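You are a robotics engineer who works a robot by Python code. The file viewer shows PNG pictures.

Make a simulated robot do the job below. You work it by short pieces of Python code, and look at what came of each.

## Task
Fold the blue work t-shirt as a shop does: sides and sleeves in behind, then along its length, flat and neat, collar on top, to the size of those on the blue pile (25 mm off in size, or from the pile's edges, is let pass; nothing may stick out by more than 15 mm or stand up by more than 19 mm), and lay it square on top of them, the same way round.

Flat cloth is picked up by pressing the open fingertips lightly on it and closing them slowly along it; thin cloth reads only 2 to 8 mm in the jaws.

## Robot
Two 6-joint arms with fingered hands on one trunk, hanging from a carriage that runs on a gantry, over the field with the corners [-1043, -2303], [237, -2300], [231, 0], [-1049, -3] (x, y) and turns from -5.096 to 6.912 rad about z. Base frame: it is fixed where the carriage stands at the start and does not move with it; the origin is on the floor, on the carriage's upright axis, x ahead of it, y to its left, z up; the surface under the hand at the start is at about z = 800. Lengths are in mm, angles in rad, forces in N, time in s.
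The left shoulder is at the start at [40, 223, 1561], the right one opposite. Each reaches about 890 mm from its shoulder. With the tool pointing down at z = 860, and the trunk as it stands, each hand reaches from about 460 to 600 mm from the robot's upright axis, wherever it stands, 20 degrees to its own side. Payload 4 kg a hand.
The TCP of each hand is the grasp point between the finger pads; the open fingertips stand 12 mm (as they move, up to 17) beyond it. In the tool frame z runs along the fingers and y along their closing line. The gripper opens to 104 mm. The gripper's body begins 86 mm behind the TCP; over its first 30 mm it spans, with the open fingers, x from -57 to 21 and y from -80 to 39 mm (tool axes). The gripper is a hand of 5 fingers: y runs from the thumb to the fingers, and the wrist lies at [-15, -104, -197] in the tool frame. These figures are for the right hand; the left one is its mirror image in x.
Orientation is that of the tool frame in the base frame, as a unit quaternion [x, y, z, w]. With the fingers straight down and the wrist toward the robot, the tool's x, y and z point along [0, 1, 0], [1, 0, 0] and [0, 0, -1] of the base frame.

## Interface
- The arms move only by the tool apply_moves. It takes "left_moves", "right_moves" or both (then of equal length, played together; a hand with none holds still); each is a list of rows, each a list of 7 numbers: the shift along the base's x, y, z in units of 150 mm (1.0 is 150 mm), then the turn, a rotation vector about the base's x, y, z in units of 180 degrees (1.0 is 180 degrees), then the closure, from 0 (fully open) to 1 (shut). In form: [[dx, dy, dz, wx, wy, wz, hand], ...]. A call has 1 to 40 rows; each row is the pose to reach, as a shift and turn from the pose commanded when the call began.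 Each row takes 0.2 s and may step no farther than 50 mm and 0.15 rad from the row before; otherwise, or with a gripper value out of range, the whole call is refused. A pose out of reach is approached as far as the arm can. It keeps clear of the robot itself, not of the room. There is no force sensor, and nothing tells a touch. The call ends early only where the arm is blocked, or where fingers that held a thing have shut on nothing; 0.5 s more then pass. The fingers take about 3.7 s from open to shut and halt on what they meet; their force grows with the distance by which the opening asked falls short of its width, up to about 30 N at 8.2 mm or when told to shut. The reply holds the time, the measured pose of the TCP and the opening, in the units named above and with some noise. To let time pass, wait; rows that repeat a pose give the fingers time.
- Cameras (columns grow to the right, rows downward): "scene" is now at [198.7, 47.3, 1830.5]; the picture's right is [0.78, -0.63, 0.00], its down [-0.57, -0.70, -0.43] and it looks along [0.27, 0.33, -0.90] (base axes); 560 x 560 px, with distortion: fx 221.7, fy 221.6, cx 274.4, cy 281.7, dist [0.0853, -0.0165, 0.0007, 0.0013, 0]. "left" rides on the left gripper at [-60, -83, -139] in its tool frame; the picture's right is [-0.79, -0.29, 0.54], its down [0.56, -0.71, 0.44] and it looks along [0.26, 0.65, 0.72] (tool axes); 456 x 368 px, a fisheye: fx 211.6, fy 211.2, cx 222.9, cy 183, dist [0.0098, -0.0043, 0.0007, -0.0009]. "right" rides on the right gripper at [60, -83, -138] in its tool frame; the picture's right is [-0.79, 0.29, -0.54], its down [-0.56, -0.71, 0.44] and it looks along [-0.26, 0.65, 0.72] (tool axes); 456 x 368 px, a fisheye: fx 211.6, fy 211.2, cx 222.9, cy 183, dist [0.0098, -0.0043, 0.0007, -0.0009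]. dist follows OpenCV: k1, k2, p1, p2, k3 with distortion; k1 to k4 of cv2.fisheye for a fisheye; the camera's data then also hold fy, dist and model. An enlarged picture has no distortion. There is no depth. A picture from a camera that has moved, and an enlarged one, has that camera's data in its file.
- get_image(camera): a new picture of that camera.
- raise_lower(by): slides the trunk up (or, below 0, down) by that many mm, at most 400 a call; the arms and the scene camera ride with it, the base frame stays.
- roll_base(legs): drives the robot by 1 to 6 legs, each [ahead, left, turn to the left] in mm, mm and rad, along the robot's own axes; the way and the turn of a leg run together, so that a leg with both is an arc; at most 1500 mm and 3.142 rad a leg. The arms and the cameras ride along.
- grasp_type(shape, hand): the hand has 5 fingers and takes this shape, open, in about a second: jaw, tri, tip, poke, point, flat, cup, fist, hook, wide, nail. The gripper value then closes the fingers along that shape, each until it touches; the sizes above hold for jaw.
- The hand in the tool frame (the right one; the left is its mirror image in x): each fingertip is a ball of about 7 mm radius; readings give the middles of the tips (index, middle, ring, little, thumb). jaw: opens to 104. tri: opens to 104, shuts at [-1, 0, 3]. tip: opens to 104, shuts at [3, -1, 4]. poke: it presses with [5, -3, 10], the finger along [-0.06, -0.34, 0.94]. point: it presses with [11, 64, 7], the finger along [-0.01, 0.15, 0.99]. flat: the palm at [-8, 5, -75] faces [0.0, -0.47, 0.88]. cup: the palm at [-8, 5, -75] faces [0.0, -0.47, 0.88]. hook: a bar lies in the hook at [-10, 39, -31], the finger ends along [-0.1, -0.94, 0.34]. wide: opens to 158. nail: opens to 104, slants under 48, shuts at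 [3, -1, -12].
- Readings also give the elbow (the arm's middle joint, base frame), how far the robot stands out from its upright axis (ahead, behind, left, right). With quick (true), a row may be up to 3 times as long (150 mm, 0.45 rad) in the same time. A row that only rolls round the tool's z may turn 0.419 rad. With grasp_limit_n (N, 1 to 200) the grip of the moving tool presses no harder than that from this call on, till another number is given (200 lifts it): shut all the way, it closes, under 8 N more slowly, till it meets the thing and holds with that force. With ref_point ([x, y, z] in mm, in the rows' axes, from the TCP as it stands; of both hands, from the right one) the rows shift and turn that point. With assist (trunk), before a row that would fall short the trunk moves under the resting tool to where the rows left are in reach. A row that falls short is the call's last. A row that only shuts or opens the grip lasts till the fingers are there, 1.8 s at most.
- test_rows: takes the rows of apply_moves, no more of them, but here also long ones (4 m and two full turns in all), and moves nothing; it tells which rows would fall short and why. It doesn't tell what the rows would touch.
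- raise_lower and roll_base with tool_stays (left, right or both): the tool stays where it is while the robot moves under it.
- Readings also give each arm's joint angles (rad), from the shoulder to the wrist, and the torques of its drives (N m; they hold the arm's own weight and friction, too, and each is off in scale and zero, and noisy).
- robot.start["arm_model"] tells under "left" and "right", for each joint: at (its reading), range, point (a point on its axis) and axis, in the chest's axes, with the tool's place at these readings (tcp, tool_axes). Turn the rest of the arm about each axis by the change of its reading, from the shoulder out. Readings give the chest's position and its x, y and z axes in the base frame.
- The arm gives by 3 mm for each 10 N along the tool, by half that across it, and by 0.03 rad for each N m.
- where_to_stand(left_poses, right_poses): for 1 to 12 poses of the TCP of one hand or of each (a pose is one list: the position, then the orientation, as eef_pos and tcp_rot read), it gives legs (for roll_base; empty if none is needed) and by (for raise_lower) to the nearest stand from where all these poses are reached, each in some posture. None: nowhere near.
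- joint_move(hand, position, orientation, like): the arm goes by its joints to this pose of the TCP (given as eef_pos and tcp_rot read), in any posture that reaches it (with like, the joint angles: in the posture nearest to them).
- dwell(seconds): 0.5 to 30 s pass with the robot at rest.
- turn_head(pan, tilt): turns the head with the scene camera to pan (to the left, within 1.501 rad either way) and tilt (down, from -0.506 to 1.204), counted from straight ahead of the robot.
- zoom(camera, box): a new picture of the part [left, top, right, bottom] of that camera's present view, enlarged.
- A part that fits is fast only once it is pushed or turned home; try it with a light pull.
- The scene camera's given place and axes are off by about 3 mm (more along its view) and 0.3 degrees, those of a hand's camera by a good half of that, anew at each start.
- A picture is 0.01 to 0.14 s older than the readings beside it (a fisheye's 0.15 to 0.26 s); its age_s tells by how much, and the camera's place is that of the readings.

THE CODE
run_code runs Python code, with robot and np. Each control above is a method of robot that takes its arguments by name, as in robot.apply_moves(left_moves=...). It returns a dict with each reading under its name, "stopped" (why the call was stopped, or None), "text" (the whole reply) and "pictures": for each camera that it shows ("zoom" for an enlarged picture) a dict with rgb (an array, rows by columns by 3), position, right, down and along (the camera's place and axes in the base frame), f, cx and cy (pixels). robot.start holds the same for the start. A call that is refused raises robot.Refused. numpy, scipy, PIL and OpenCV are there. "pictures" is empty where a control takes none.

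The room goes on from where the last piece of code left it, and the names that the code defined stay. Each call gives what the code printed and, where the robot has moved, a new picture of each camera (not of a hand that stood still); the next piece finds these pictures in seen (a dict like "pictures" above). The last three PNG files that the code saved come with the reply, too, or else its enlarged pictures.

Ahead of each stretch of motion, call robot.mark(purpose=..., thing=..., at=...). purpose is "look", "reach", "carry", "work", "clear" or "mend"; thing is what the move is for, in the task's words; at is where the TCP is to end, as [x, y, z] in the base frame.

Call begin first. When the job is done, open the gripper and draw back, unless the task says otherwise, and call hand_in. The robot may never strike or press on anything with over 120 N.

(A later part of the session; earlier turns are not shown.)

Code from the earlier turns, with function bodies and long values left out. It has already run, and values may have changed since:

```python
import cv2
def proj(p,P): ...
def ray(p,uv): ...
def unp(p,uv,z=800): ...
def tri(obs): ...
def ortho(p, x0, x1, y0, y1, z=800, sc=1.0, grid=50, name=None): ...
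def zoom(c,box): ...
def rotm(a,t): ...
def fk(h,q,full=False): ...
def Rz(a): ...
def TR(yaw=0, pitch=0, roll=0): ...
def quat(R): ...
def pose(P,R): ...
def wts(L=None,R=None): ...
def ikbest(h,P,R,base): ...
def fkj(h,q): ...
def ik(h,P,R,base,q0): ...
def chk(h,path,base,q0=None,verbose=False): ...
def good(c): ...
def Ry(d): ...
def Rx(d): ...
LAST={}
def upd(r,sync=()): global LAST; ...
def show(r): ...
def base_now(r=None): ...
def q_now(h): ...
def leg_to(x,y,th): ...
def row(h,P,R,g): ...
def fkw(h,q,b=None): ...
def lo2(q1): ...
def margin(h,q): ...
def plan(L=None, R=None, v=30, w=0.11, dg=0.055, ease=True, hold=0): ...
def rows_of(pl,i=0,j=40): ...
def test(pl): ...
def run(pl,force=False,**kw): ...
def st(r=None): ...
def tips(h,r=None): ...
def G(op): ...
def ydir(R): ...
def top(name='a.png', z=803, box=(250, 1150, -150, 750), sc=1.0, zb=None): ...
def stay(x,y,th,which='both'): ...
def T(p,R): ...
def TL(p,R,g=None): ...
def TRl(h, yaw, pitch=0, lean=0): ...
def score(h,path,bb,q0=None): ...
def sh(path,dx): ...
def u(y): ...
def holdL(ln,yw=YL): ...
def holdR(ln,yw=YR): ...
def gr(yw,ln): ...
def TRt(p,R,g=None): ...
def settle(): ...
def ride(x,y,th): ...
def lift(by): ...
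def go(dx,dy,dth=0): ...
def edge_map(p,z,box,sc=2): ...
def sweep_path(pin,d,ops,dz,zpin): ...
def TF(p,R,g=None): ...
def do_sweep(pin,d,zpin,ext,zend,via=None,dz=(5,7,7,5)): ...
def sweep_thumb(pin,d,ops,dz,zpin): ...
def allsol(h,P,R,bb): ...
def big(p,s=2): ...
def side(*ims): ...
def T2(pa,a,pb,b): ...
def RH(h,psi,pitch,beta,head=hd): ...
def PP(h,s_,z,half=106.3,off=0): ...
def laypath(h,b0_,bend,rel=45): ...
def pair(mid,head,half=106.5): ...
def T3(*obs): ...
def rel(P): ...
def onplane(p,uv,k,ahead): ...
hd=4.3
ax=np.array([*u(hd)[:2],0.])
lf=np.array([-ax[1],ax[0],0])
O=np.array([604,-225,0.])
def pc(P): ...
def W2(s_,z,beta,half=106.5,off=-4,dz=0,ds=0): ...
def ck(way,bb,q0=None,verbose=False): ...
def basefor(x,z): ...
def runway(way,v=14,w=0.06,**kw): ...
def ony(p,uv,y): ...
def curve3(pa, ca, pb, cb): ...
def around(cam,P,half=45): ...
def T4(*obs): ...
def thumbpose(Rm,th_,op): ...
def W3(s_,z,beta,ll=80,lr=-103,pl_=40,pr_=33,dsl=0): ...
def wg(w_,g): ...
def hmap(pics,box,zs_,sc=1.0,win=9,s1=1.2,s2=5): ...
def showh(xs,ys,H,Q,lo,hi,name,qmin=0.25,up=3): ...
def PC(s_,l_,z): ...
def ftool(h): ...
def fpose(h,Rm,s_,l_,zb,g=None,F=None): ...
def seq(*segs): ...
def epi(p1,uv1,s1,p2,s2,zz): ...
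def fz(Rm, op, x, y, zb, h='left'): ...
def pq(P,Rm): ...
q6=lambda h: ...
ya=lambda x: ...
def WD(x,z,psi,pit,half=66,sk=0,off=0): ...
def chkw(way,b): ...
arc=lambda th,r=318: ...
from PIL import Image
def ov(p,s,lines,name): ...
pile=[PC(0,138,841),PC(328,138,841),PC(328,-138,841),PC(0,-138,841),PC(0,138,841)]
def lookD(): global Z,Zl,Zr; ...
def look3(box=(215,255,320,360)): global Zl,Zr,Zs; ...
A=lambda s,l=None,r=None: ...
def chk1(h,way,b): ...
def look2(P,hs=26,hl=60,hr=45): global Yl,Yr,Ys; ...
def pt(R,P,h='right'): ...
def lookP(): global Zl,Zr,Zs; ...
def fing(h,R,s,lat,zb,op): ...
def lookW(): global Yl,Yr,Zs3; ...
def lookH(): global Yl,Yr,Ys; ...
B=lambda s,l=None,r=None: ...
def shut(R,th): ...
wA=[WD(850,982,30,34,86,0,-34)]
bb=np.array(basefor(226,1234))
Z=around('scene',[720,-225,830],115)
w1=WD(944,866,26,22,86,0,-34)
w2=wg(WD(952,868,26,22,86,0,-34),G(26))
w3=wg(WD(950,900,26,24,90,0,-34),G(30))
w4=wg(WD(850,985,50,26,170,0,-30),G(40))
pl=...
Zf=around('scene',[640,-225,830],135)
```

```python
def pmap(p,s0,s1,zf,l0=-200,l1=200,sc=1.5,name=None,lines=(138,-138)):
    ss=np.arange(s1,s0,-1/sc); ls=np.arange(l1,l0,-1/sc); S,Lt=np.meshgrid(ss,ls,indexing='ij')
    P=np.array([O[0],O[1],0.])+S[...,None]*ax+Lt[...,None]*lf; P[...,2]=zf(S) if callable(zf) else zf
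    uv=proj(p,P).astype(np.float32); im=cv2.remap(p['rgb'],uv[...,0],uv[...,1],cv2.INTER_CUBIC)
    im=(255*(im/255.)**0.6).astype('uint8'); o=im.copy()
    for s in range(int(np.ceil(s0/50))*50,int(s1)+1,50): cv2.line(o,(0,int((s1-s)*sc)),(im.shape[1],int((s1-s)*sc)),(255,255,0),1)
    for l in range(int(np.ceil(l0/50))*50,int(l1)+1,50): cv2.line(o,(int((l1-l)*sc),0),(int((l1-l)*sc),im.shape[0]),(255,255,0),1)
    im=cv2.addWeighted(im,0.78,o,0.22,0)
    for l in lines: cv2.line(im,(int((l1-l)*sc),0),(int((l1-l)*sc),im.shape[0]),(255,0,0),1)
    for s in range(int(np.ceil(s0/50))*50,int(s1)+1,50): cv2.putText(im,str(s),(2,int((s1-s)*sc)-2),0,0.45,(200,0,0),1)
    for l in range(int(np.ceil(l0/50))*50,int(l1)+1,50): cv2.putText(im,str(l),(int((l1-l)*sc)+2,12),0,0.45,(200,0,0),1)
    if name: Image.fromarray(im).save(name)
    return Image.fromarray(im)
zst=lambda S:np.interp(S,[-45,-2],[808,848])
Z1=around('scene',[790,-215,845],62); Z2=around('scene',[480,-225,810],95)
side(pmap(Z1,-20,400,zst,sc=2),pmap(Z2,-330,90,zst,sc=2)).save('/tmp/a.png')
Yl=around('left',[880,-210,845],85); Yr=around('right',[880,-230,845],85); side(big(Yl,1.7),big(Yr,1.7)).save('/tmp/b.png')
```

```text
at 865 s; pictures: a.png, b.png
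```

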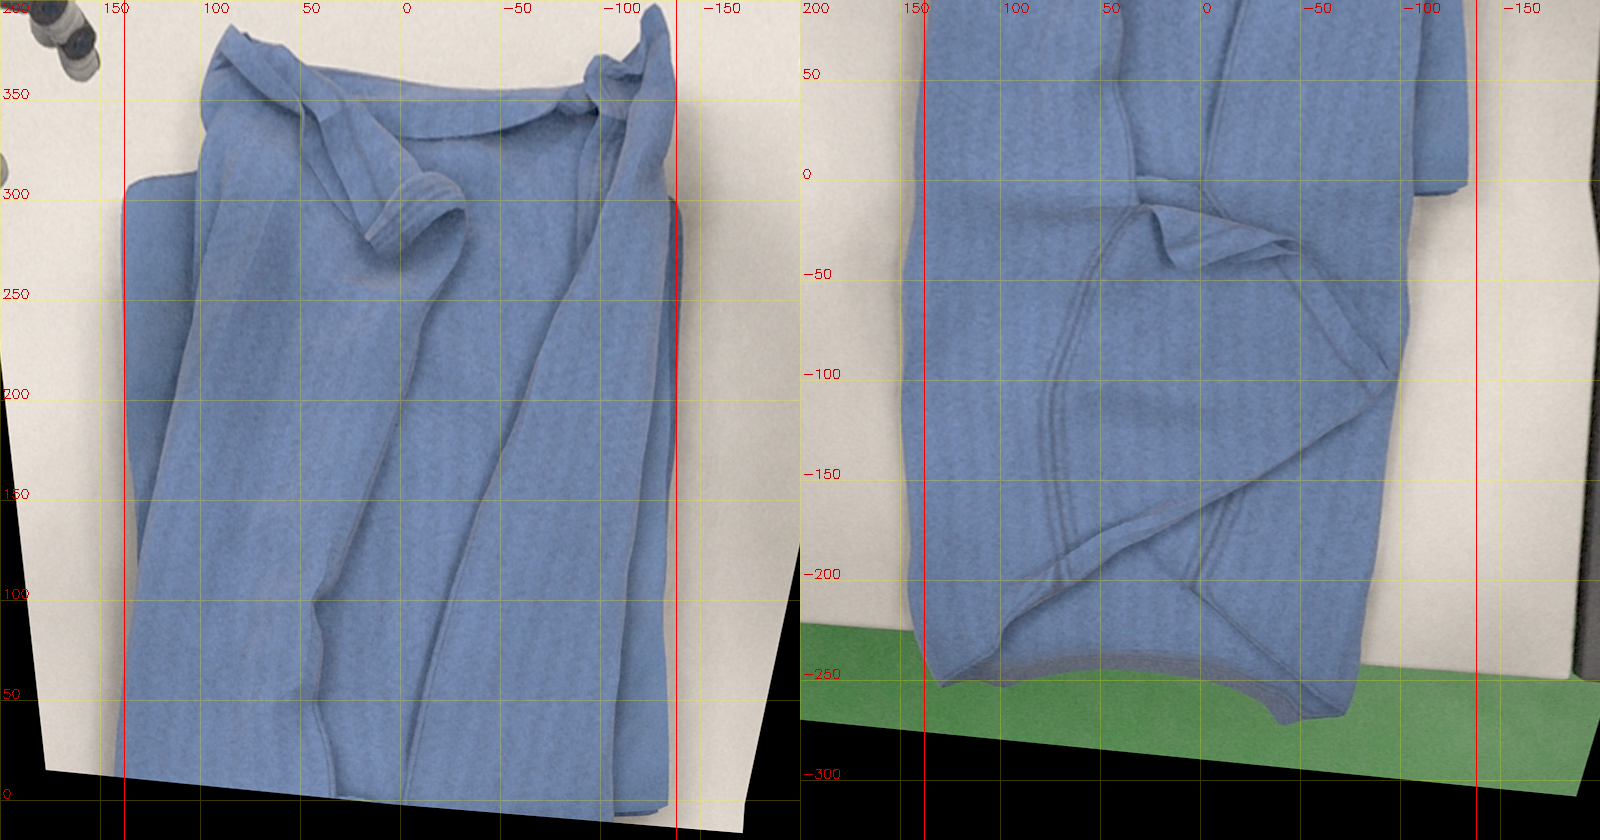

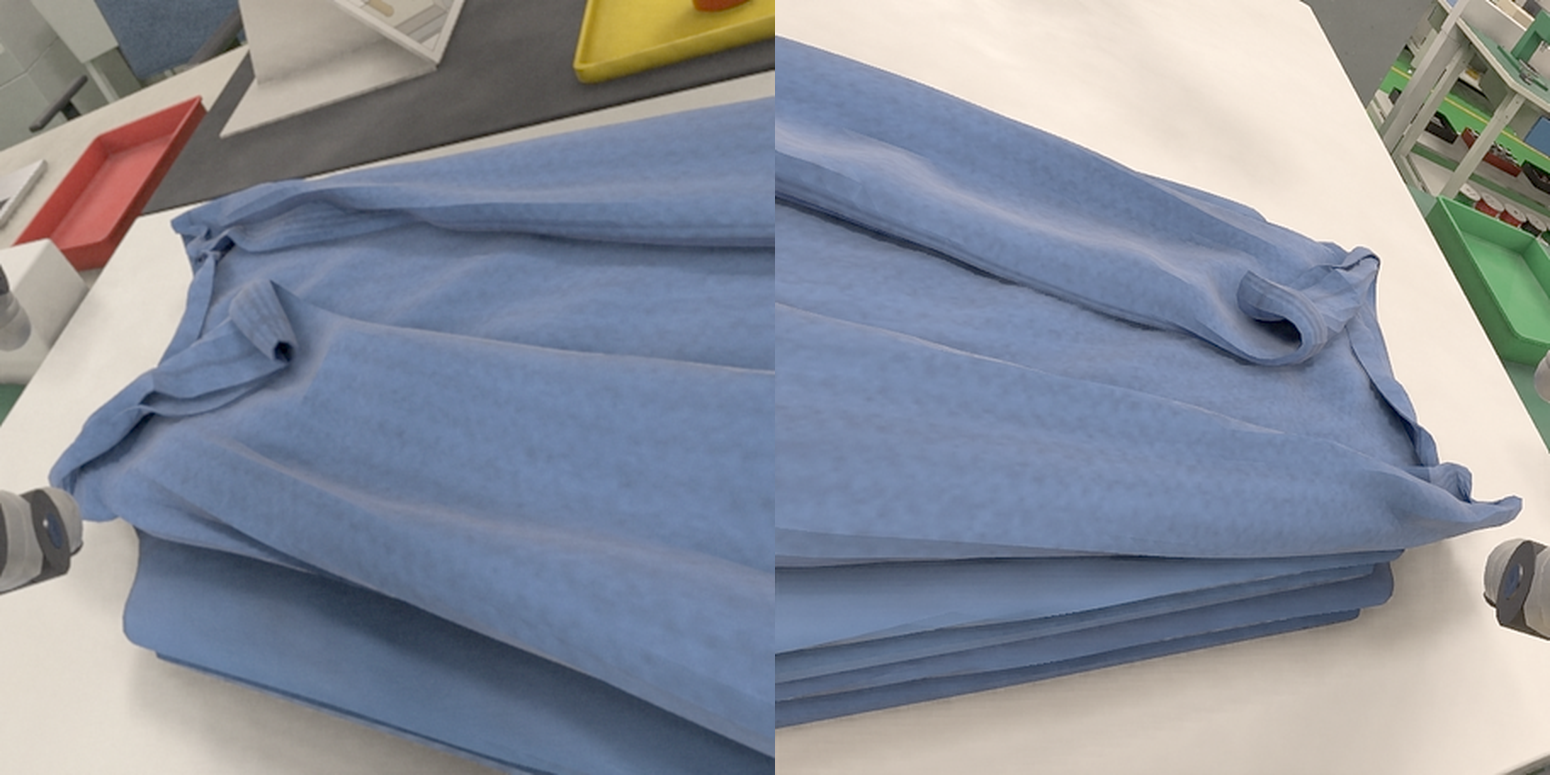

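```python
SL=TRl('left',-90+hd,0,-4); SR=TRl('right',90+hd,0,-4)
b=np.array(basefor(-110,1234)); b[1]+=22; b0=np.array(base_now()); d=np.r_[b[:2]-b0[:2],0]
wl=fing('left',SL,-180,101,905,70); wr=fing('right',SR,-185,-41,905,70)
for s in (-180,-60):
    chk1('left',[fing('left',SL,s,101,806,70),fing('left',SL,s,145,806,70)],b); chk1('right',[fing('right',SR,s,-41,806,70),fing('right',SR,s,-90,806,70)],b)
pl=plan(L=[(wl[0]-d,SL,wl[2])],R=[(wr[0]-d,SR,wr[2])],v=22,w=0.1); print(test(pl),np.round(wl[0]-d),np.round(wr[0]-d))
chk1('right',[(wr[0]-d,SR,0)],b0)
```

```text
left [412. -95. 817.] e 0.1 [ 0.48 -0.12  1.53  0.56 -1.86 -1.33] elb [100. -58. 945.] wr [ 405.    9. 1015.]
left [409. -51. 817.] e 0.0 [ 0.48 -0.    1.54  0.68 -1.87 -1.33] elb [ 98. -18. 943.] wr [ 402.   53. 1015.]
right [ 429. -322.  817.] e 0.1 [ 0.48 -0.16  1.53  0.52 -1.86 -1.34] elb [ 126. -408.  947.] wr [ 438. -426. 1015.]
right [ 433. -371.  817.] e 0.0 [ 0.48 -0.03  1.54  0.65 -1.87 -1.33] elb [ 131. -451.  943.] wr [ 442. -475. 1015.]
left [532. -86. 817.] e 0.0 [ 0.96 -0.08  0.67  0.6  -1.53 -1.53] elb [ 213.  -35. 1063.] wr [ 525.   18. 1015.]
left [528. -42. 817.] e 0.1 [ 0.97 -0.    0.66  0.64 -1.56 -1.58] elb [ 214.  -10. 1065.] wr [ 522.   62. 1015.]
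right [ 549. -313.  817.] e 0.0 [ 0.96 -0.1   0.67  0.58 -1.52 -1.51] elb [ 241. -418. 1063.] wr [ 558. -417. 1015.]
right [ 552. -362.  817.] e 0.1 [ 0.97 -0.02  0.67  0.63 -1.55 -1.56] elb [ 245. -446. 1063.] wr [ 561. -466. 1015.]
['left hand would fall short: row 9, 10 (row 9: joint 5 at its end (1 is at the shoulder); short by 8.0 mm and 0.052 rad; another posture of the arm reaches the last pose; with assist the robot looks for a place from which the rows are in reach)', 'right hand would fall short: row 9, 10 (row 9: joint 5 at its end (1 is at the shoulder); short by 11.0 mm and 0.07 rad; another posture of the arm reaches the last pose; with assist the robot looks for a place from which the rows are in reach)'] [ 747. -120.  916.] [ 759. -348.  916.]
right [ 759. -348.  916.] e 18.1 [ 0.54 -0.15  1.73  0.61 -2.01 -1.16] elb [ 479. -434.  958.] wr [ 764. -461. 1101.]
at 865 s; pictures: scene
```

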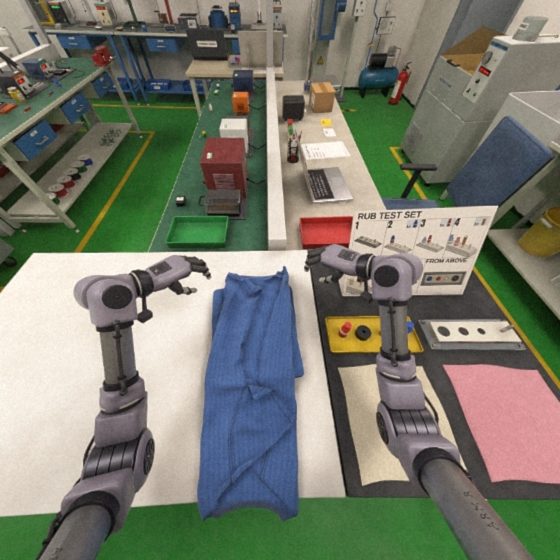

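```python
robot.mark(purpose='mend',thing='blue work t-shirt: set the side folds to the pile width',at=[420,-208,817])
go(d[0],d[1],b[2]-b0[2])
SL=TRl('left',-86+hd,0,-6); SR=TRl('right',86+hd,0,-6)
pl=plan(L=[fing('left',SL,-176,104,850,70),fing('left',SL,-180,101,824,70)],R=[fing('right',SR,-181,-44,850,70),fing('right',SR,-185,-41,824,70)],v=20,w=0.1); print(test(pl)); run(pl); st()
print(np.round([pc(p) for p in tips('left')]),np.round([pc(p) for p in tips('right')]))
def lookC():
    global Z2,Yl,Yr
    Z2=around('scene',[480,-205,810],62); side(big(Z2,1.5),pmap(Z2,-330,90,zst,sc=2)).save('/tmp/a.png')
    Yl=around('left',tips('left')[0],85); Yr=around('right',tips('right')[0],85); side(big(Yl,1.6),big(Yr,1.6)).save('/tmp/b.png')
lookC()
```

```text
['every row is in reach']
left pos [408.6, -96.1, 835.3] err [-0.2 -0.6 -0. ] open 69.7 q [0.461, -0.133, 0.0, 1.62, 0.536, -1.857, -1.269] tq [19.42, -2.67, 0.02, 10.75, -0.02, 0.29, 0.04]
right pos [420.8, -322.7, 835.6] err [-0.1  0.1  0.3] open 70.2 q [0.449, -0.178, 0.0, 1.635, 0.483, -1.861, -1.279] tq [11.9, -4.25, 0.17, 6.11, -0.03, 0.31, 0.15]
base [-1.1520e+02 -2.5620e+02  7.5000e-02  1.2343e+03] t 870.8
[[-191.  100.  830.]
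 [-172.  102.  833.]
 [-153.  103.  838.]
 [-132.  105.  852.]
 [-188.  186.  832.]] [[-195.  -41.  831.]
 [-177.  -42.  832.]
 [-158.  -44.  838.]
 [-136.  -45.  853.]
 [-193. -127.  833.]]
at 871 s; pictures: scene, right, left, a.png, b.png
```

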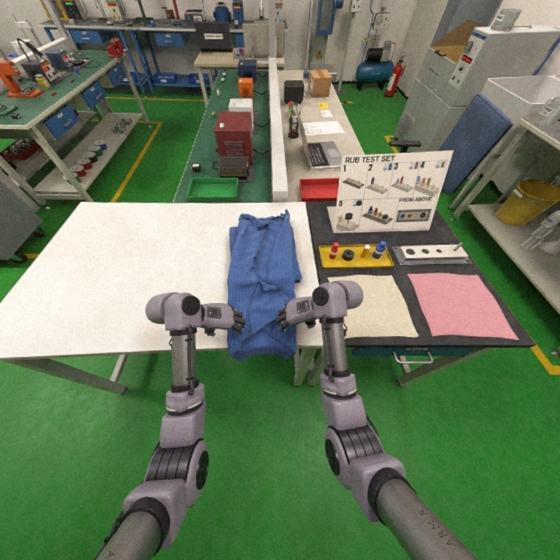

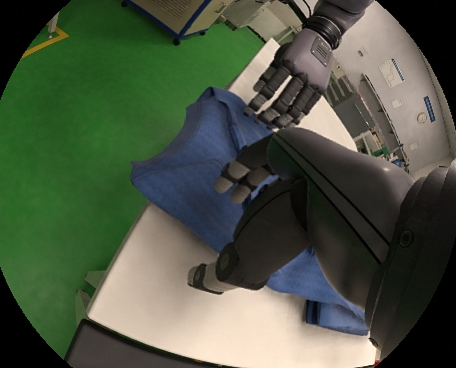

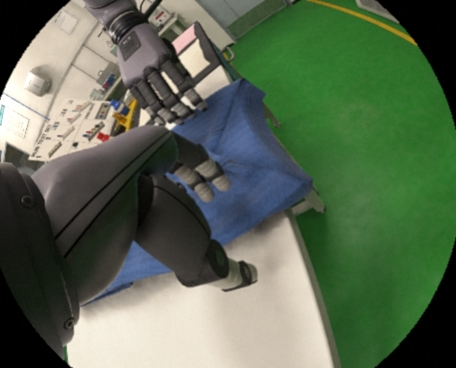

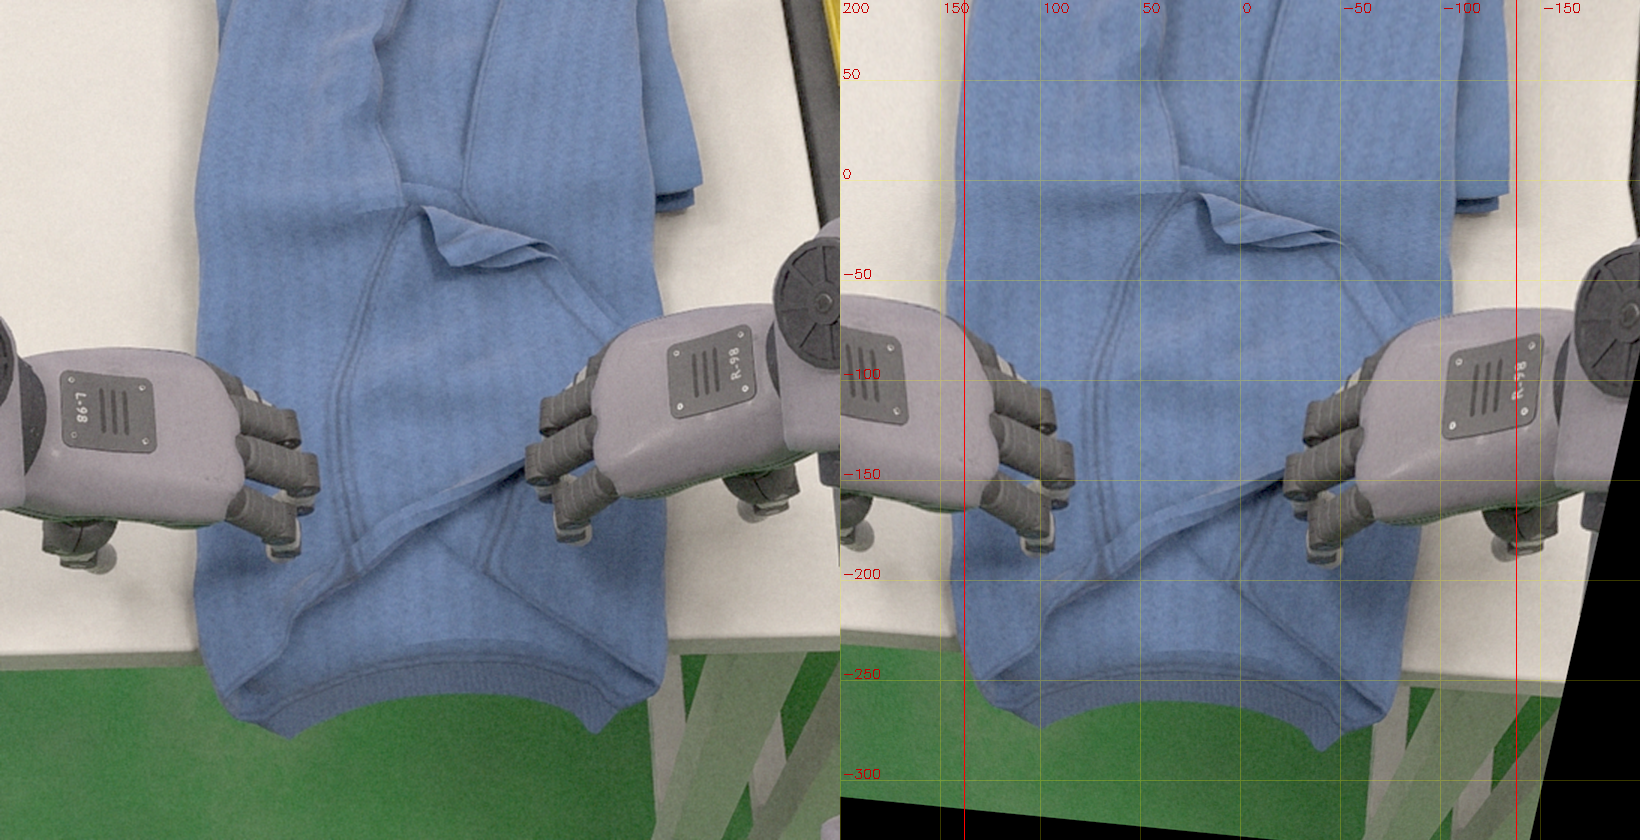

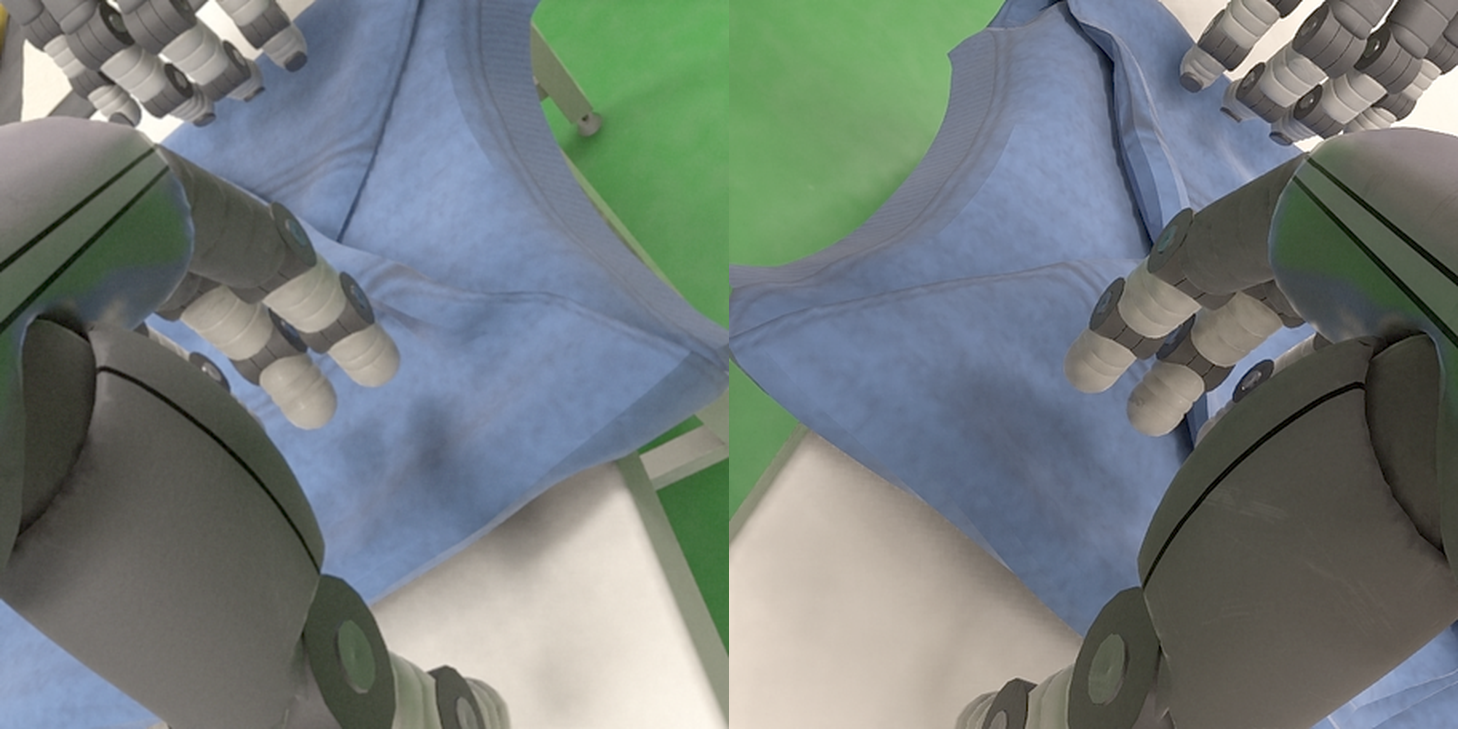

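```python
def dragF(sL,l0,l1,sR,r0,r1,zL,zR,op=70,up=16,v=6):
    pl=seq(dict(L=[fing('left',SL,sL,l0,zL,op)],R=[fing('right',SR,sR,r0,zR,op)],v=8),
           dict(L=[fing('left',SL,sL,l1,zL,op)],R=[fing('right',SR,sR,r1,zR,op)],v=v),
           dict(L=[fing('left',SL,sL,l1,zL+up,op)],R=[fing('right',SR,sR,r1,zR+up,op)],v=10,ease=False))
    run(pl)
dragF(-176,99,141,-182,-39,-83,805.5,805.5,up=22); st(); lookC()
```

```text
left pos [409.7, -55.4, 839.2] err [-0.1 -0.1  0.4] open 69.7 q [0.473, -0.019, 0.0, 1.623, 0.653, -1.864, -1.255] tq [19.63, -0.29, -0.06, 10.02, 0.08, 0.19, 0.07]
right pos [427.4, -364.9, 838.5] err [ 0.4 -0.5 -0.3] open 69.9 q [0.457, -0.058, 0.0, 1.646, 0.611, -1.873, -1.258] tq [12.18, -1.26, -0.15, 5.79, -0.01, 0.27, 0.27]
base [-1.1530e+02 -2.5620e+02  7.5000e-02  1.2343e+03] t 874.5
at 875 s; pictures: scene, right, left, a.png, b.png
```

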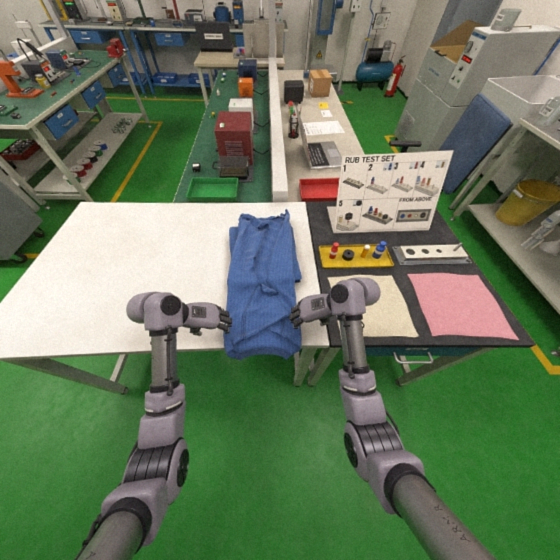

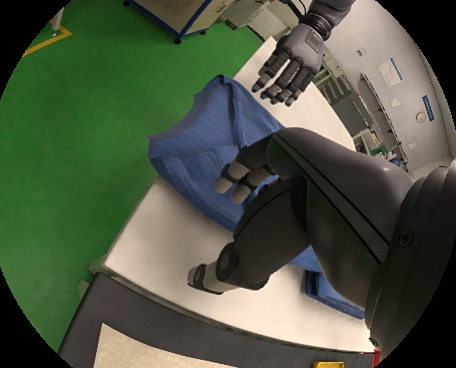

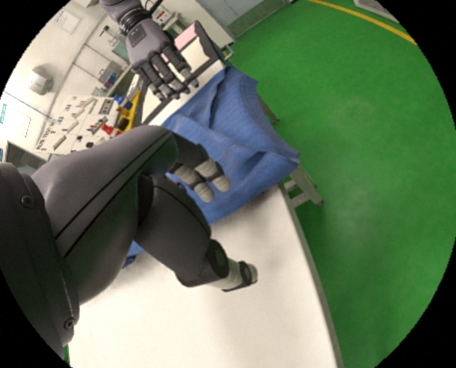

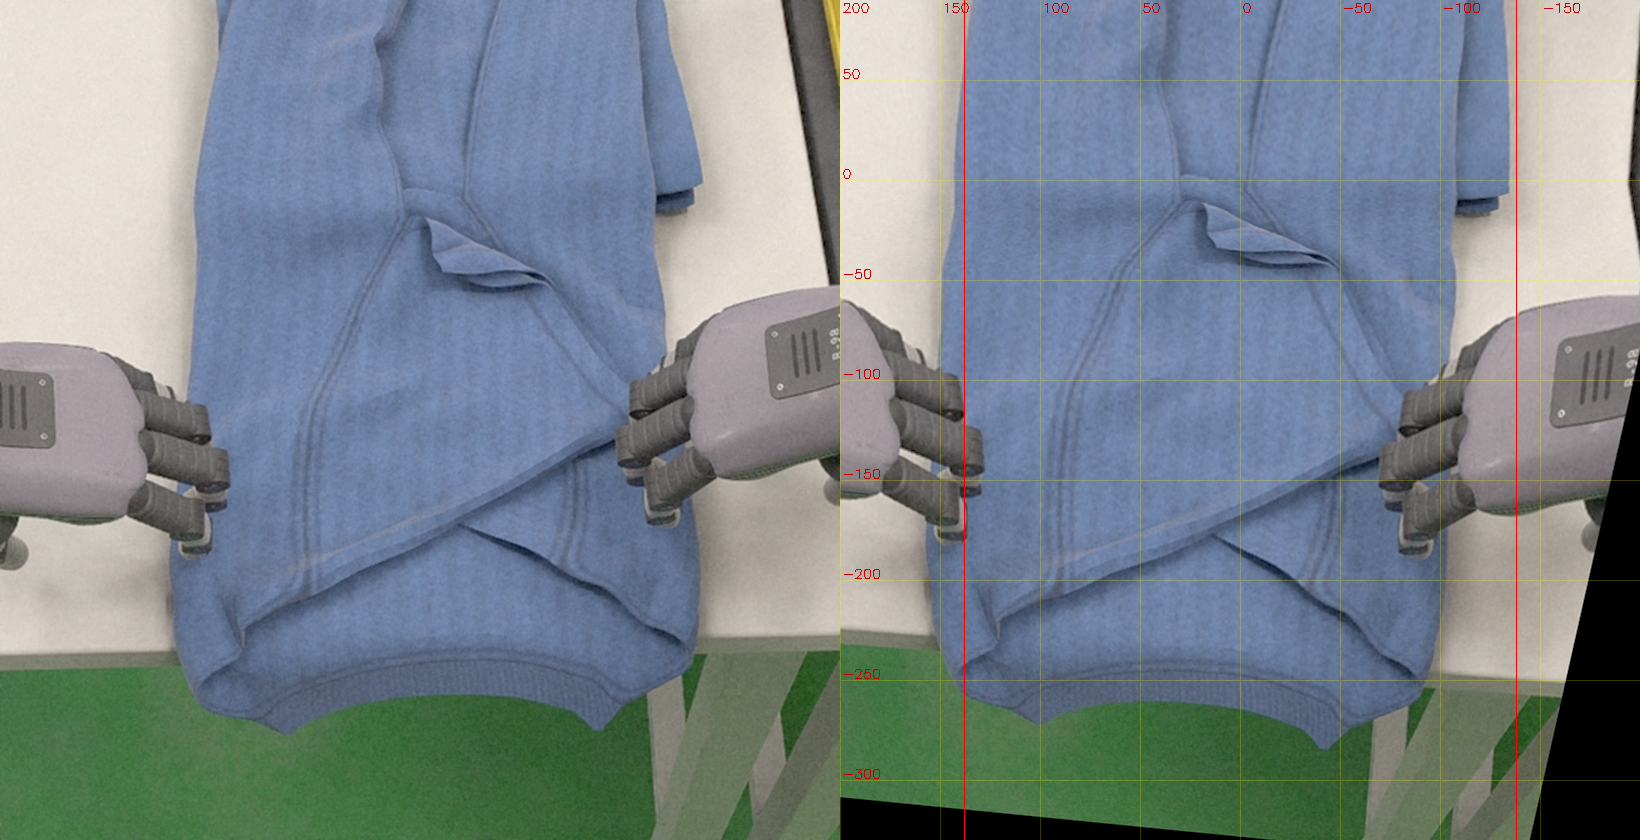

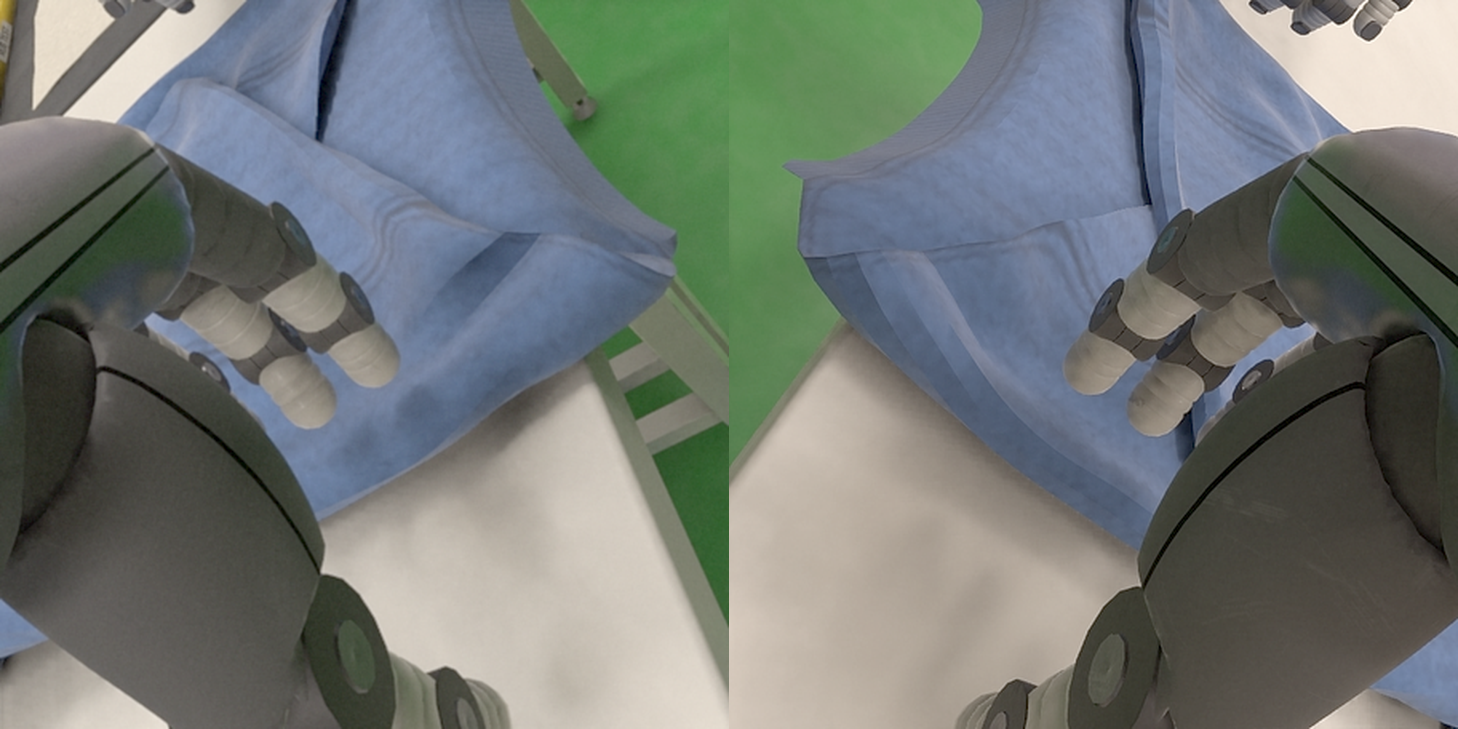

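```python
run(plan(L=[fing('left',SL,-120,130,838,70),fing('left',SL,-72,118,826,70)],R=[fing('right',SR,-120,-86,842,70),fing('right',SR,-64,-82,828,70)],v=16))
dragF(-72,118,138,-64,-82,-96,806,807,up=30); st(); lookC()
```

```text
left pos [513.3, -50.4, 847.6] err [-0.4  0.1  0.3] open 69.7 q [0.826, -0.021, 0.0, 1.03, 0.627, -1.667, -1.395] tq [25.48, -0.67, 0.07, 10.44, 0.05, 0.16, 0.0]
right pos [545.6, -369.1, 848.2] err [-0.  -0.6 -0.1] open 69.9 q [0.86, -0.016, 0.0, 0.967, 0.623, -1.644, -1.419] tq [17.43, -1.4, -0.1, 6.02, 0.13, 0.31, 0.25]
base [-1.1520e+02 -2.5620e+02  7.5000e-02  1.2343e+03] t 879.5
at 880 s; pictures: scene, right, left, a.png, b.png
```

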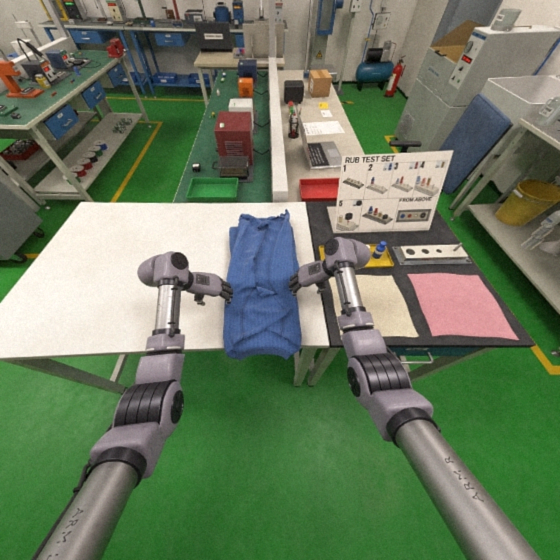

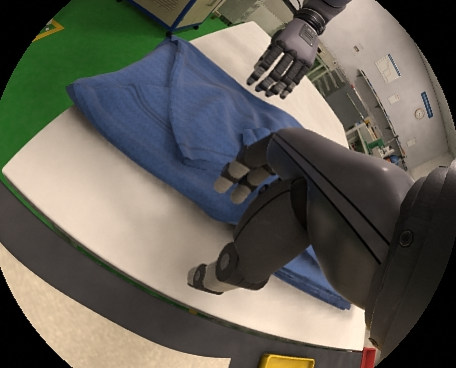

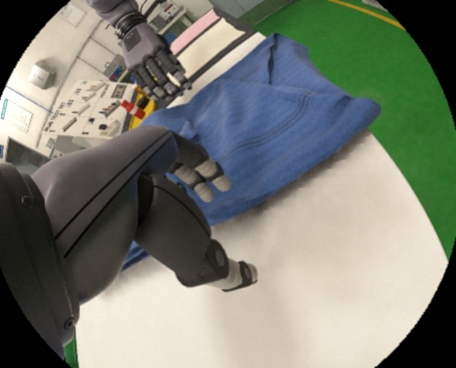

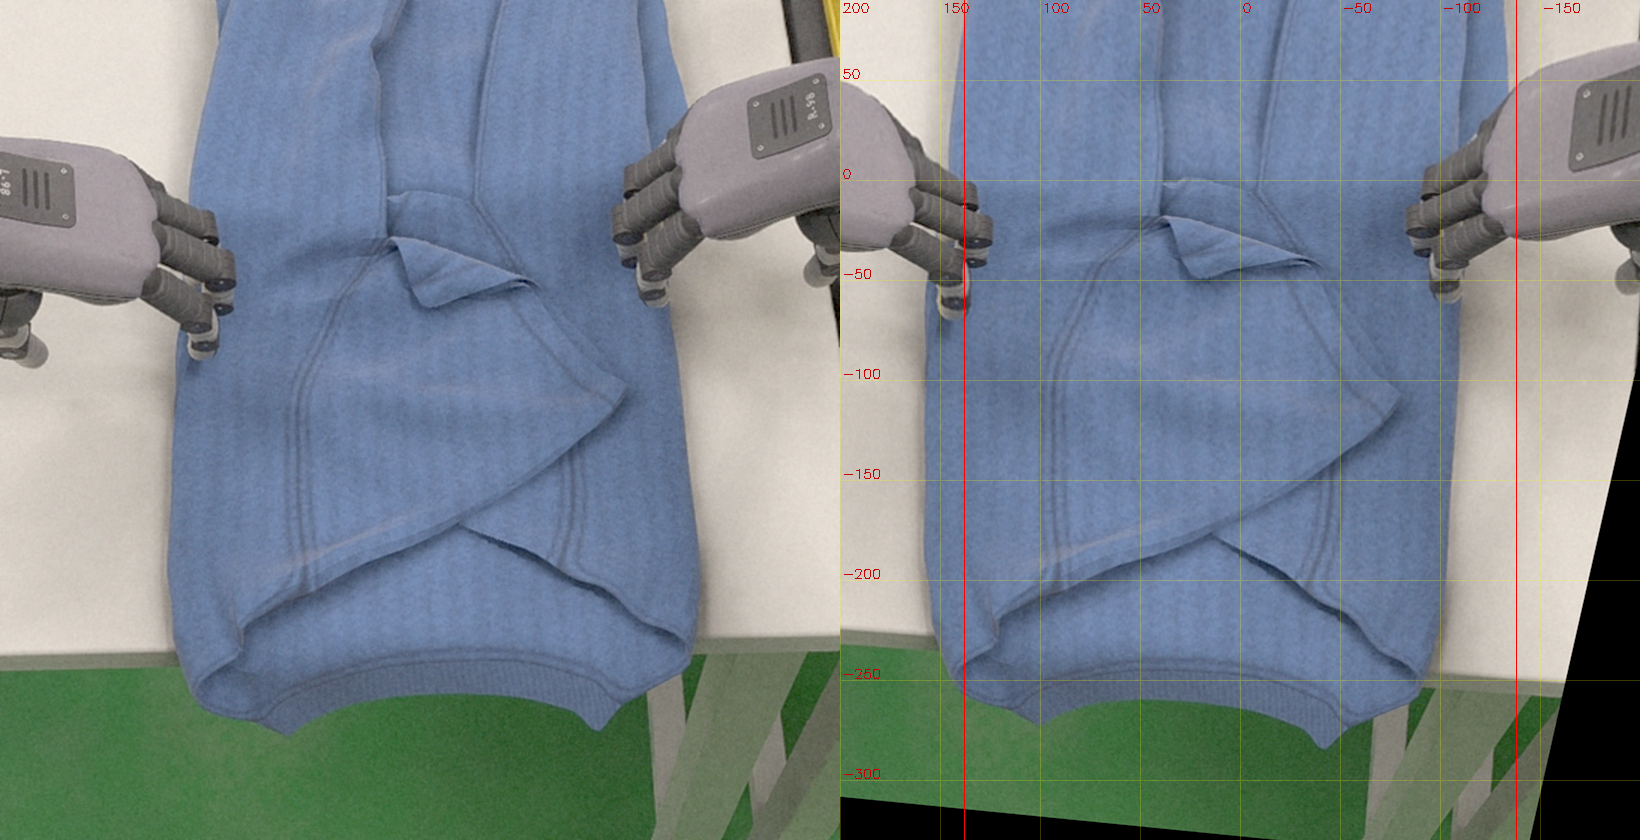

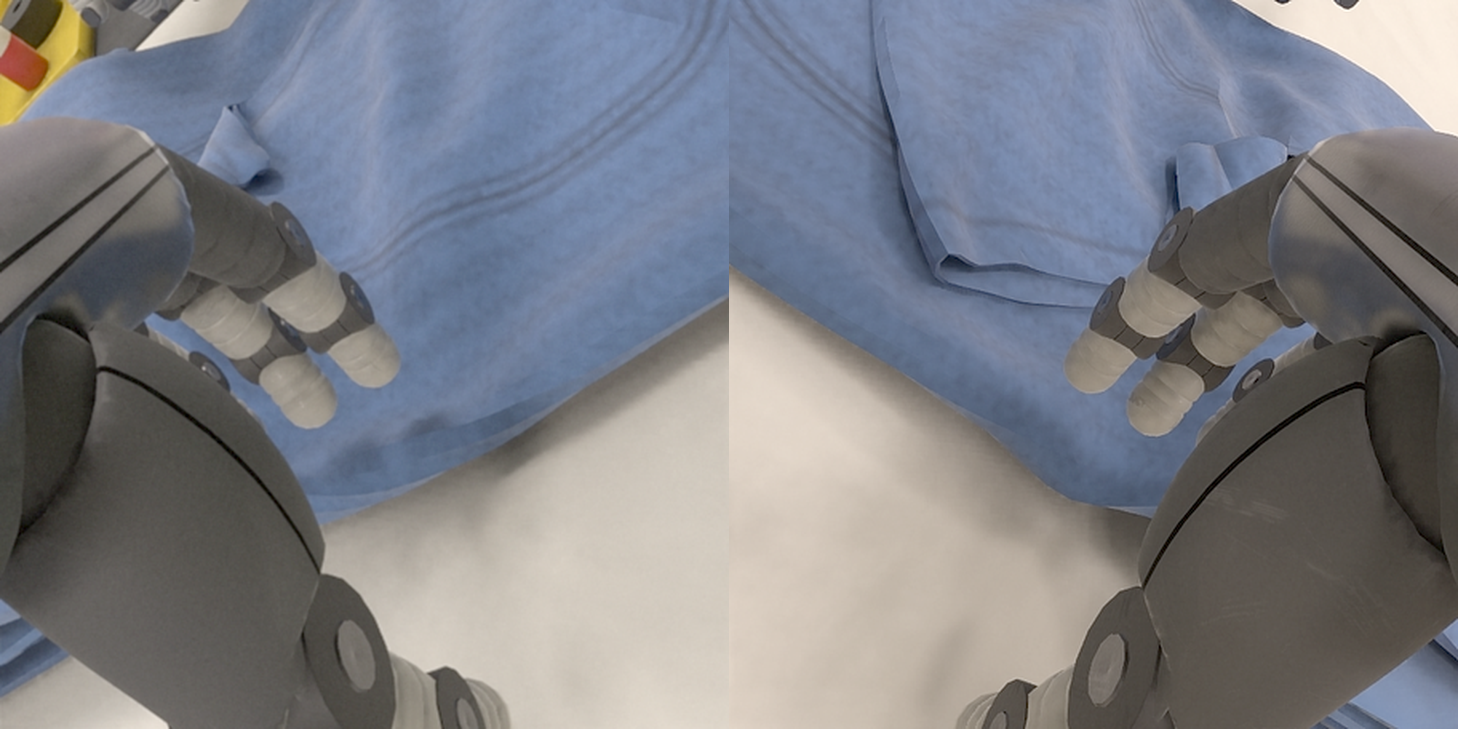

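```python
robot.mark(purpose='mend',thing='blue work t-shirt: slide the strip back so the hem lies on the pile',at=[395,-230,817])
pl=seq(dict(L=[fing('left',SL,-135,136,832,70),fing('left',SL,-146,135,804.5,70)],R=[fing('right',SR,-140,-86,834,70),fing('right',SR,-155,-85,804.5,70)],v=12),
       dict(L=[fing('left',SL,-208,112,804.5,70)],R=[fing('right',SR,-217,-108,804.5,70)],v=8),
       dict(L=[fing('left',SL,-206,112,830,70)],R=[fing('right',SR,-215,-108,830,70)],v=10,ease=False))
run(pl); st()
Z2=around('scene',[620,-205,830],92); side(big(Z2,1.7),pmap(Z2,-300,380,zst,sc=1.4)).save('/tmp/a.png')
```

```text
left pos [381.7, -86.5, 841.5] err [-0.3 -0.   0.2] open 69.7 q [0.394, -0.112, 0.0, 1.752, 0.565, -1.915, -1.243] tq [18.23, -1.62, 0.16, 10.15, 0.05, 0.26, 0.05]
right pos [395.4, -392.2, 841.3] err [-0.6 -0.4 -0. ] open 69.7 q [0.365, 0.017, 0.0, 1.803, 0.7, -1.918, -1.211] tq [11.28, 0.56, -0.1, 5.83, 0.03, 0.35, 0.16]
base [-1.1540e+02 -2.5620e+02  7.5000e-02  1.2343e+03] t 884.9
at 885 s; pictures: scene, right, left, a.png
```

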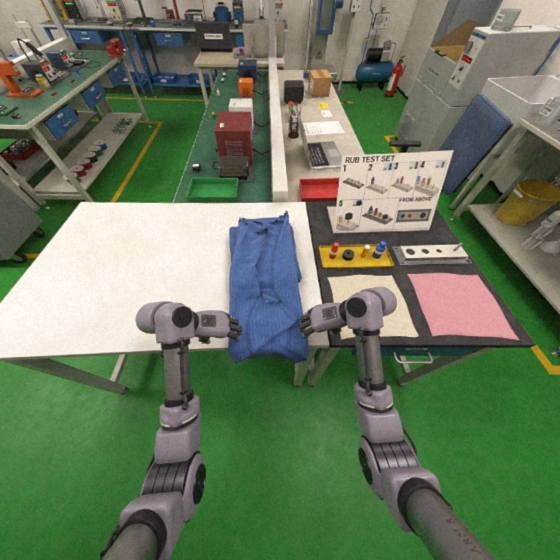

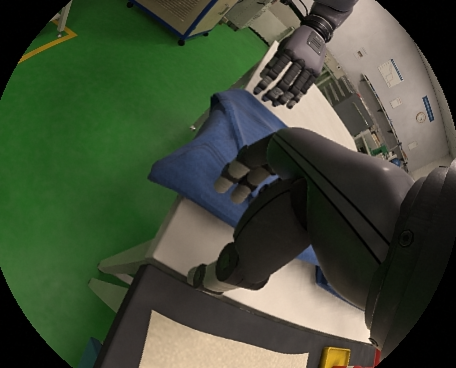

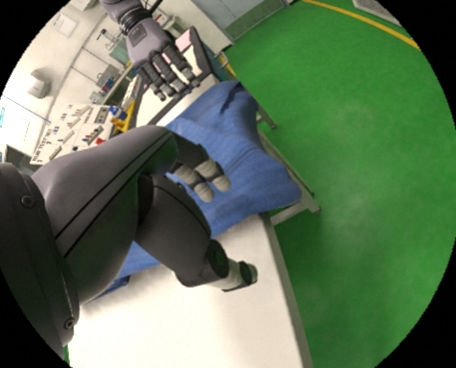

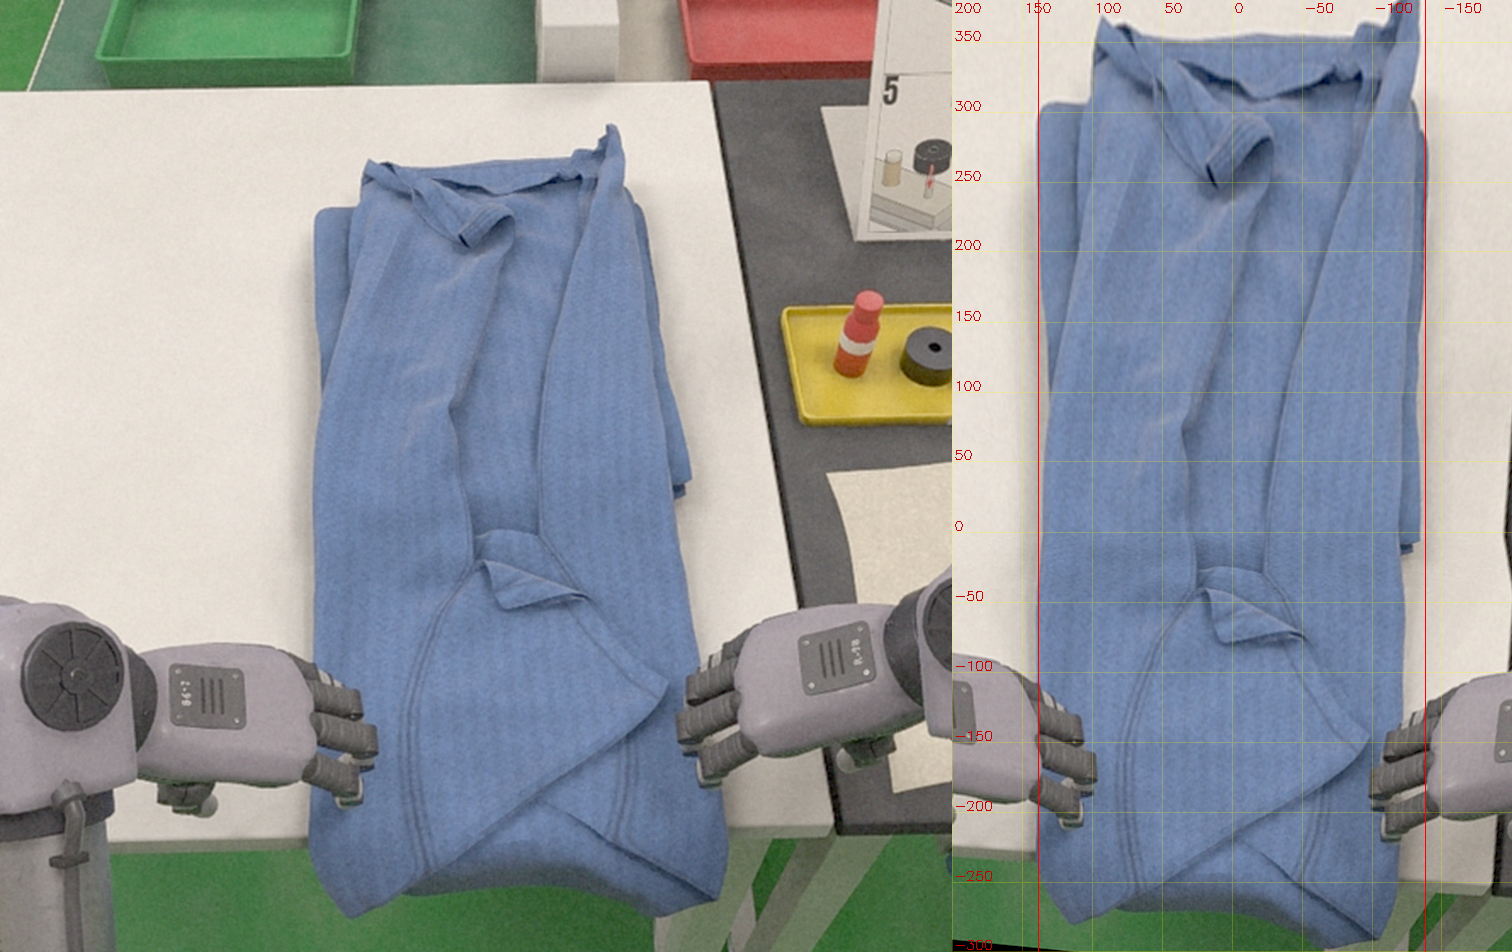

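```python
SL2=TRl('left',-80+hd,14,-8); SR2=TRl('right',80+hd,14,-8)
b=np.array(basefor(224,1234)); b0=np.array(base_now()); d=np.r_[b[:2]-b0[:2],0]
wl=fing('left',SL2,165,100,905,70); wr=fing('right',SR2,165,-105,905,70)
pl=plan(L=[(wl[0]-d,SL2,wl[2])],R=[(wr[0]-d,SR2,wr[2])],v=20,w=0.1); print(test(pl),np.round(wl[0]),np.round(wr[0]),d)
for s in (110,170,280):
    chk1('left',[fing('left',SL2,s,100,845,70)],b); chk1('right',[fing('right',SR2,s,-105,845,70)],b)
```

```text
['every row is in reach'] [748. -72. 906.] [ 770. -360.  906.] [339.4          2.62765647   0.        ]
left [694. -76. 846.] e 0.0 [ 0.21  0.09  1.94  0.93 -1.69 -1.08] elb [347.   9. 905.] wr [ 645.   65. 1012.]
right [ 715. -364.  846.] e 0.0 [ 0.21  0.1   1.94  0.95 -1.68 -1.08] elb [ 385. -501.  906.] wr [ 688. -511. 1012.]
left [753. -72. 846.] e 0.0 [ 0.38  0.07  1.7   0.91 -1.66 -1.15] elb [401.   6. 927.] wr [ 704.   70. 1012.]
right [ 775. -359.  846.] e 0.2 [ 0.38  0.08  1.7   0.92 -1.66 -1.15] elb [ 438. -489.  927.] wr [ 748. -506. 1012.]
left [863. -63. 846.] e 0.0 [ 0.75  0.04  1.1   0.88 -1.52 -1.35] elb [ 501.    6. 1002.] wr [ 814.   78. 1012.]
right [ 885. -351.  846.] e 0.0 [ 0.75  0.05  1.1   0.89 -1.52 -1.35] elb [ 537. -472. 1003.] wr [ 857. -498. 1012.]
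at 885 s; pictures: scene
```

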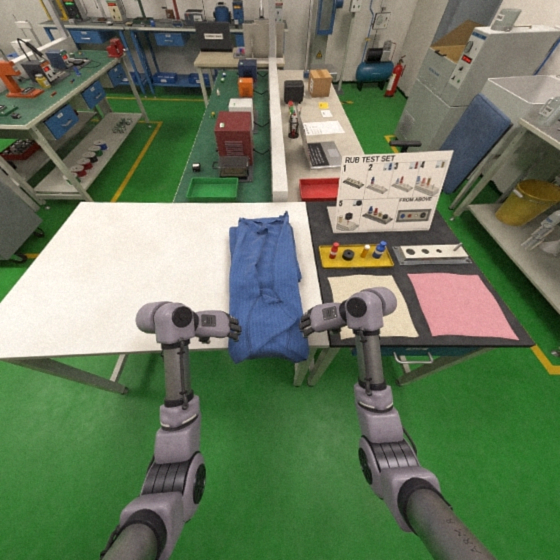

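```python
pOld=robot.get_image(camera='scene')['pictures']['scene']; sOld=zoom('scene',[325,140,375,190])
robot.mark(purpose='mend',thing='blue work t-shirt: slide the hem half back on the pile',at=[760,-216,906])
run(pl); go(d[0],d[1],b[2]-b0[2]); st()
sNew=zoom('scene',[330,195,380,245]); side(big(sOld,1),big(sNew,1)).save('/tmp/c.png')
def lookM(P=(790,-215,845),half=75,s0=-60,s1=400):
    global Z1,Yl,Yr
    Z1=around('scene',list(P),half); side(big(Z1,1.65),pmap(Z1,s0,s1,zst,sc=2)).save('/tmp/a.png')
lookM()
```

```text
left pos [751.5, -72.0, 906.0] err [0. 0. 0.] open 69.7 q [0.428, 0.08, 0.0, 1.834, 0.949, -1.763, -1.009] tq [18.43, 0.31, 0.1, 9.79, 0.29, 0.65, -0.01]
right pos [772.7, -360.3, 905.9] err [0. 0. 0.] open 69.7 q [0.429, 0.094, 0.0, 1.834, 0.956, -1.766, -1.004] tq [12.08, 0.56, 0.12, 5.6, 0.26, 0.72, 0.15]
base [ 2.2700e+02 -2.5370e+02  7.5000e-02  1.2343e+03] t 889.3
at 889 s; pictures: scene, right, left, c.png, a.png
```

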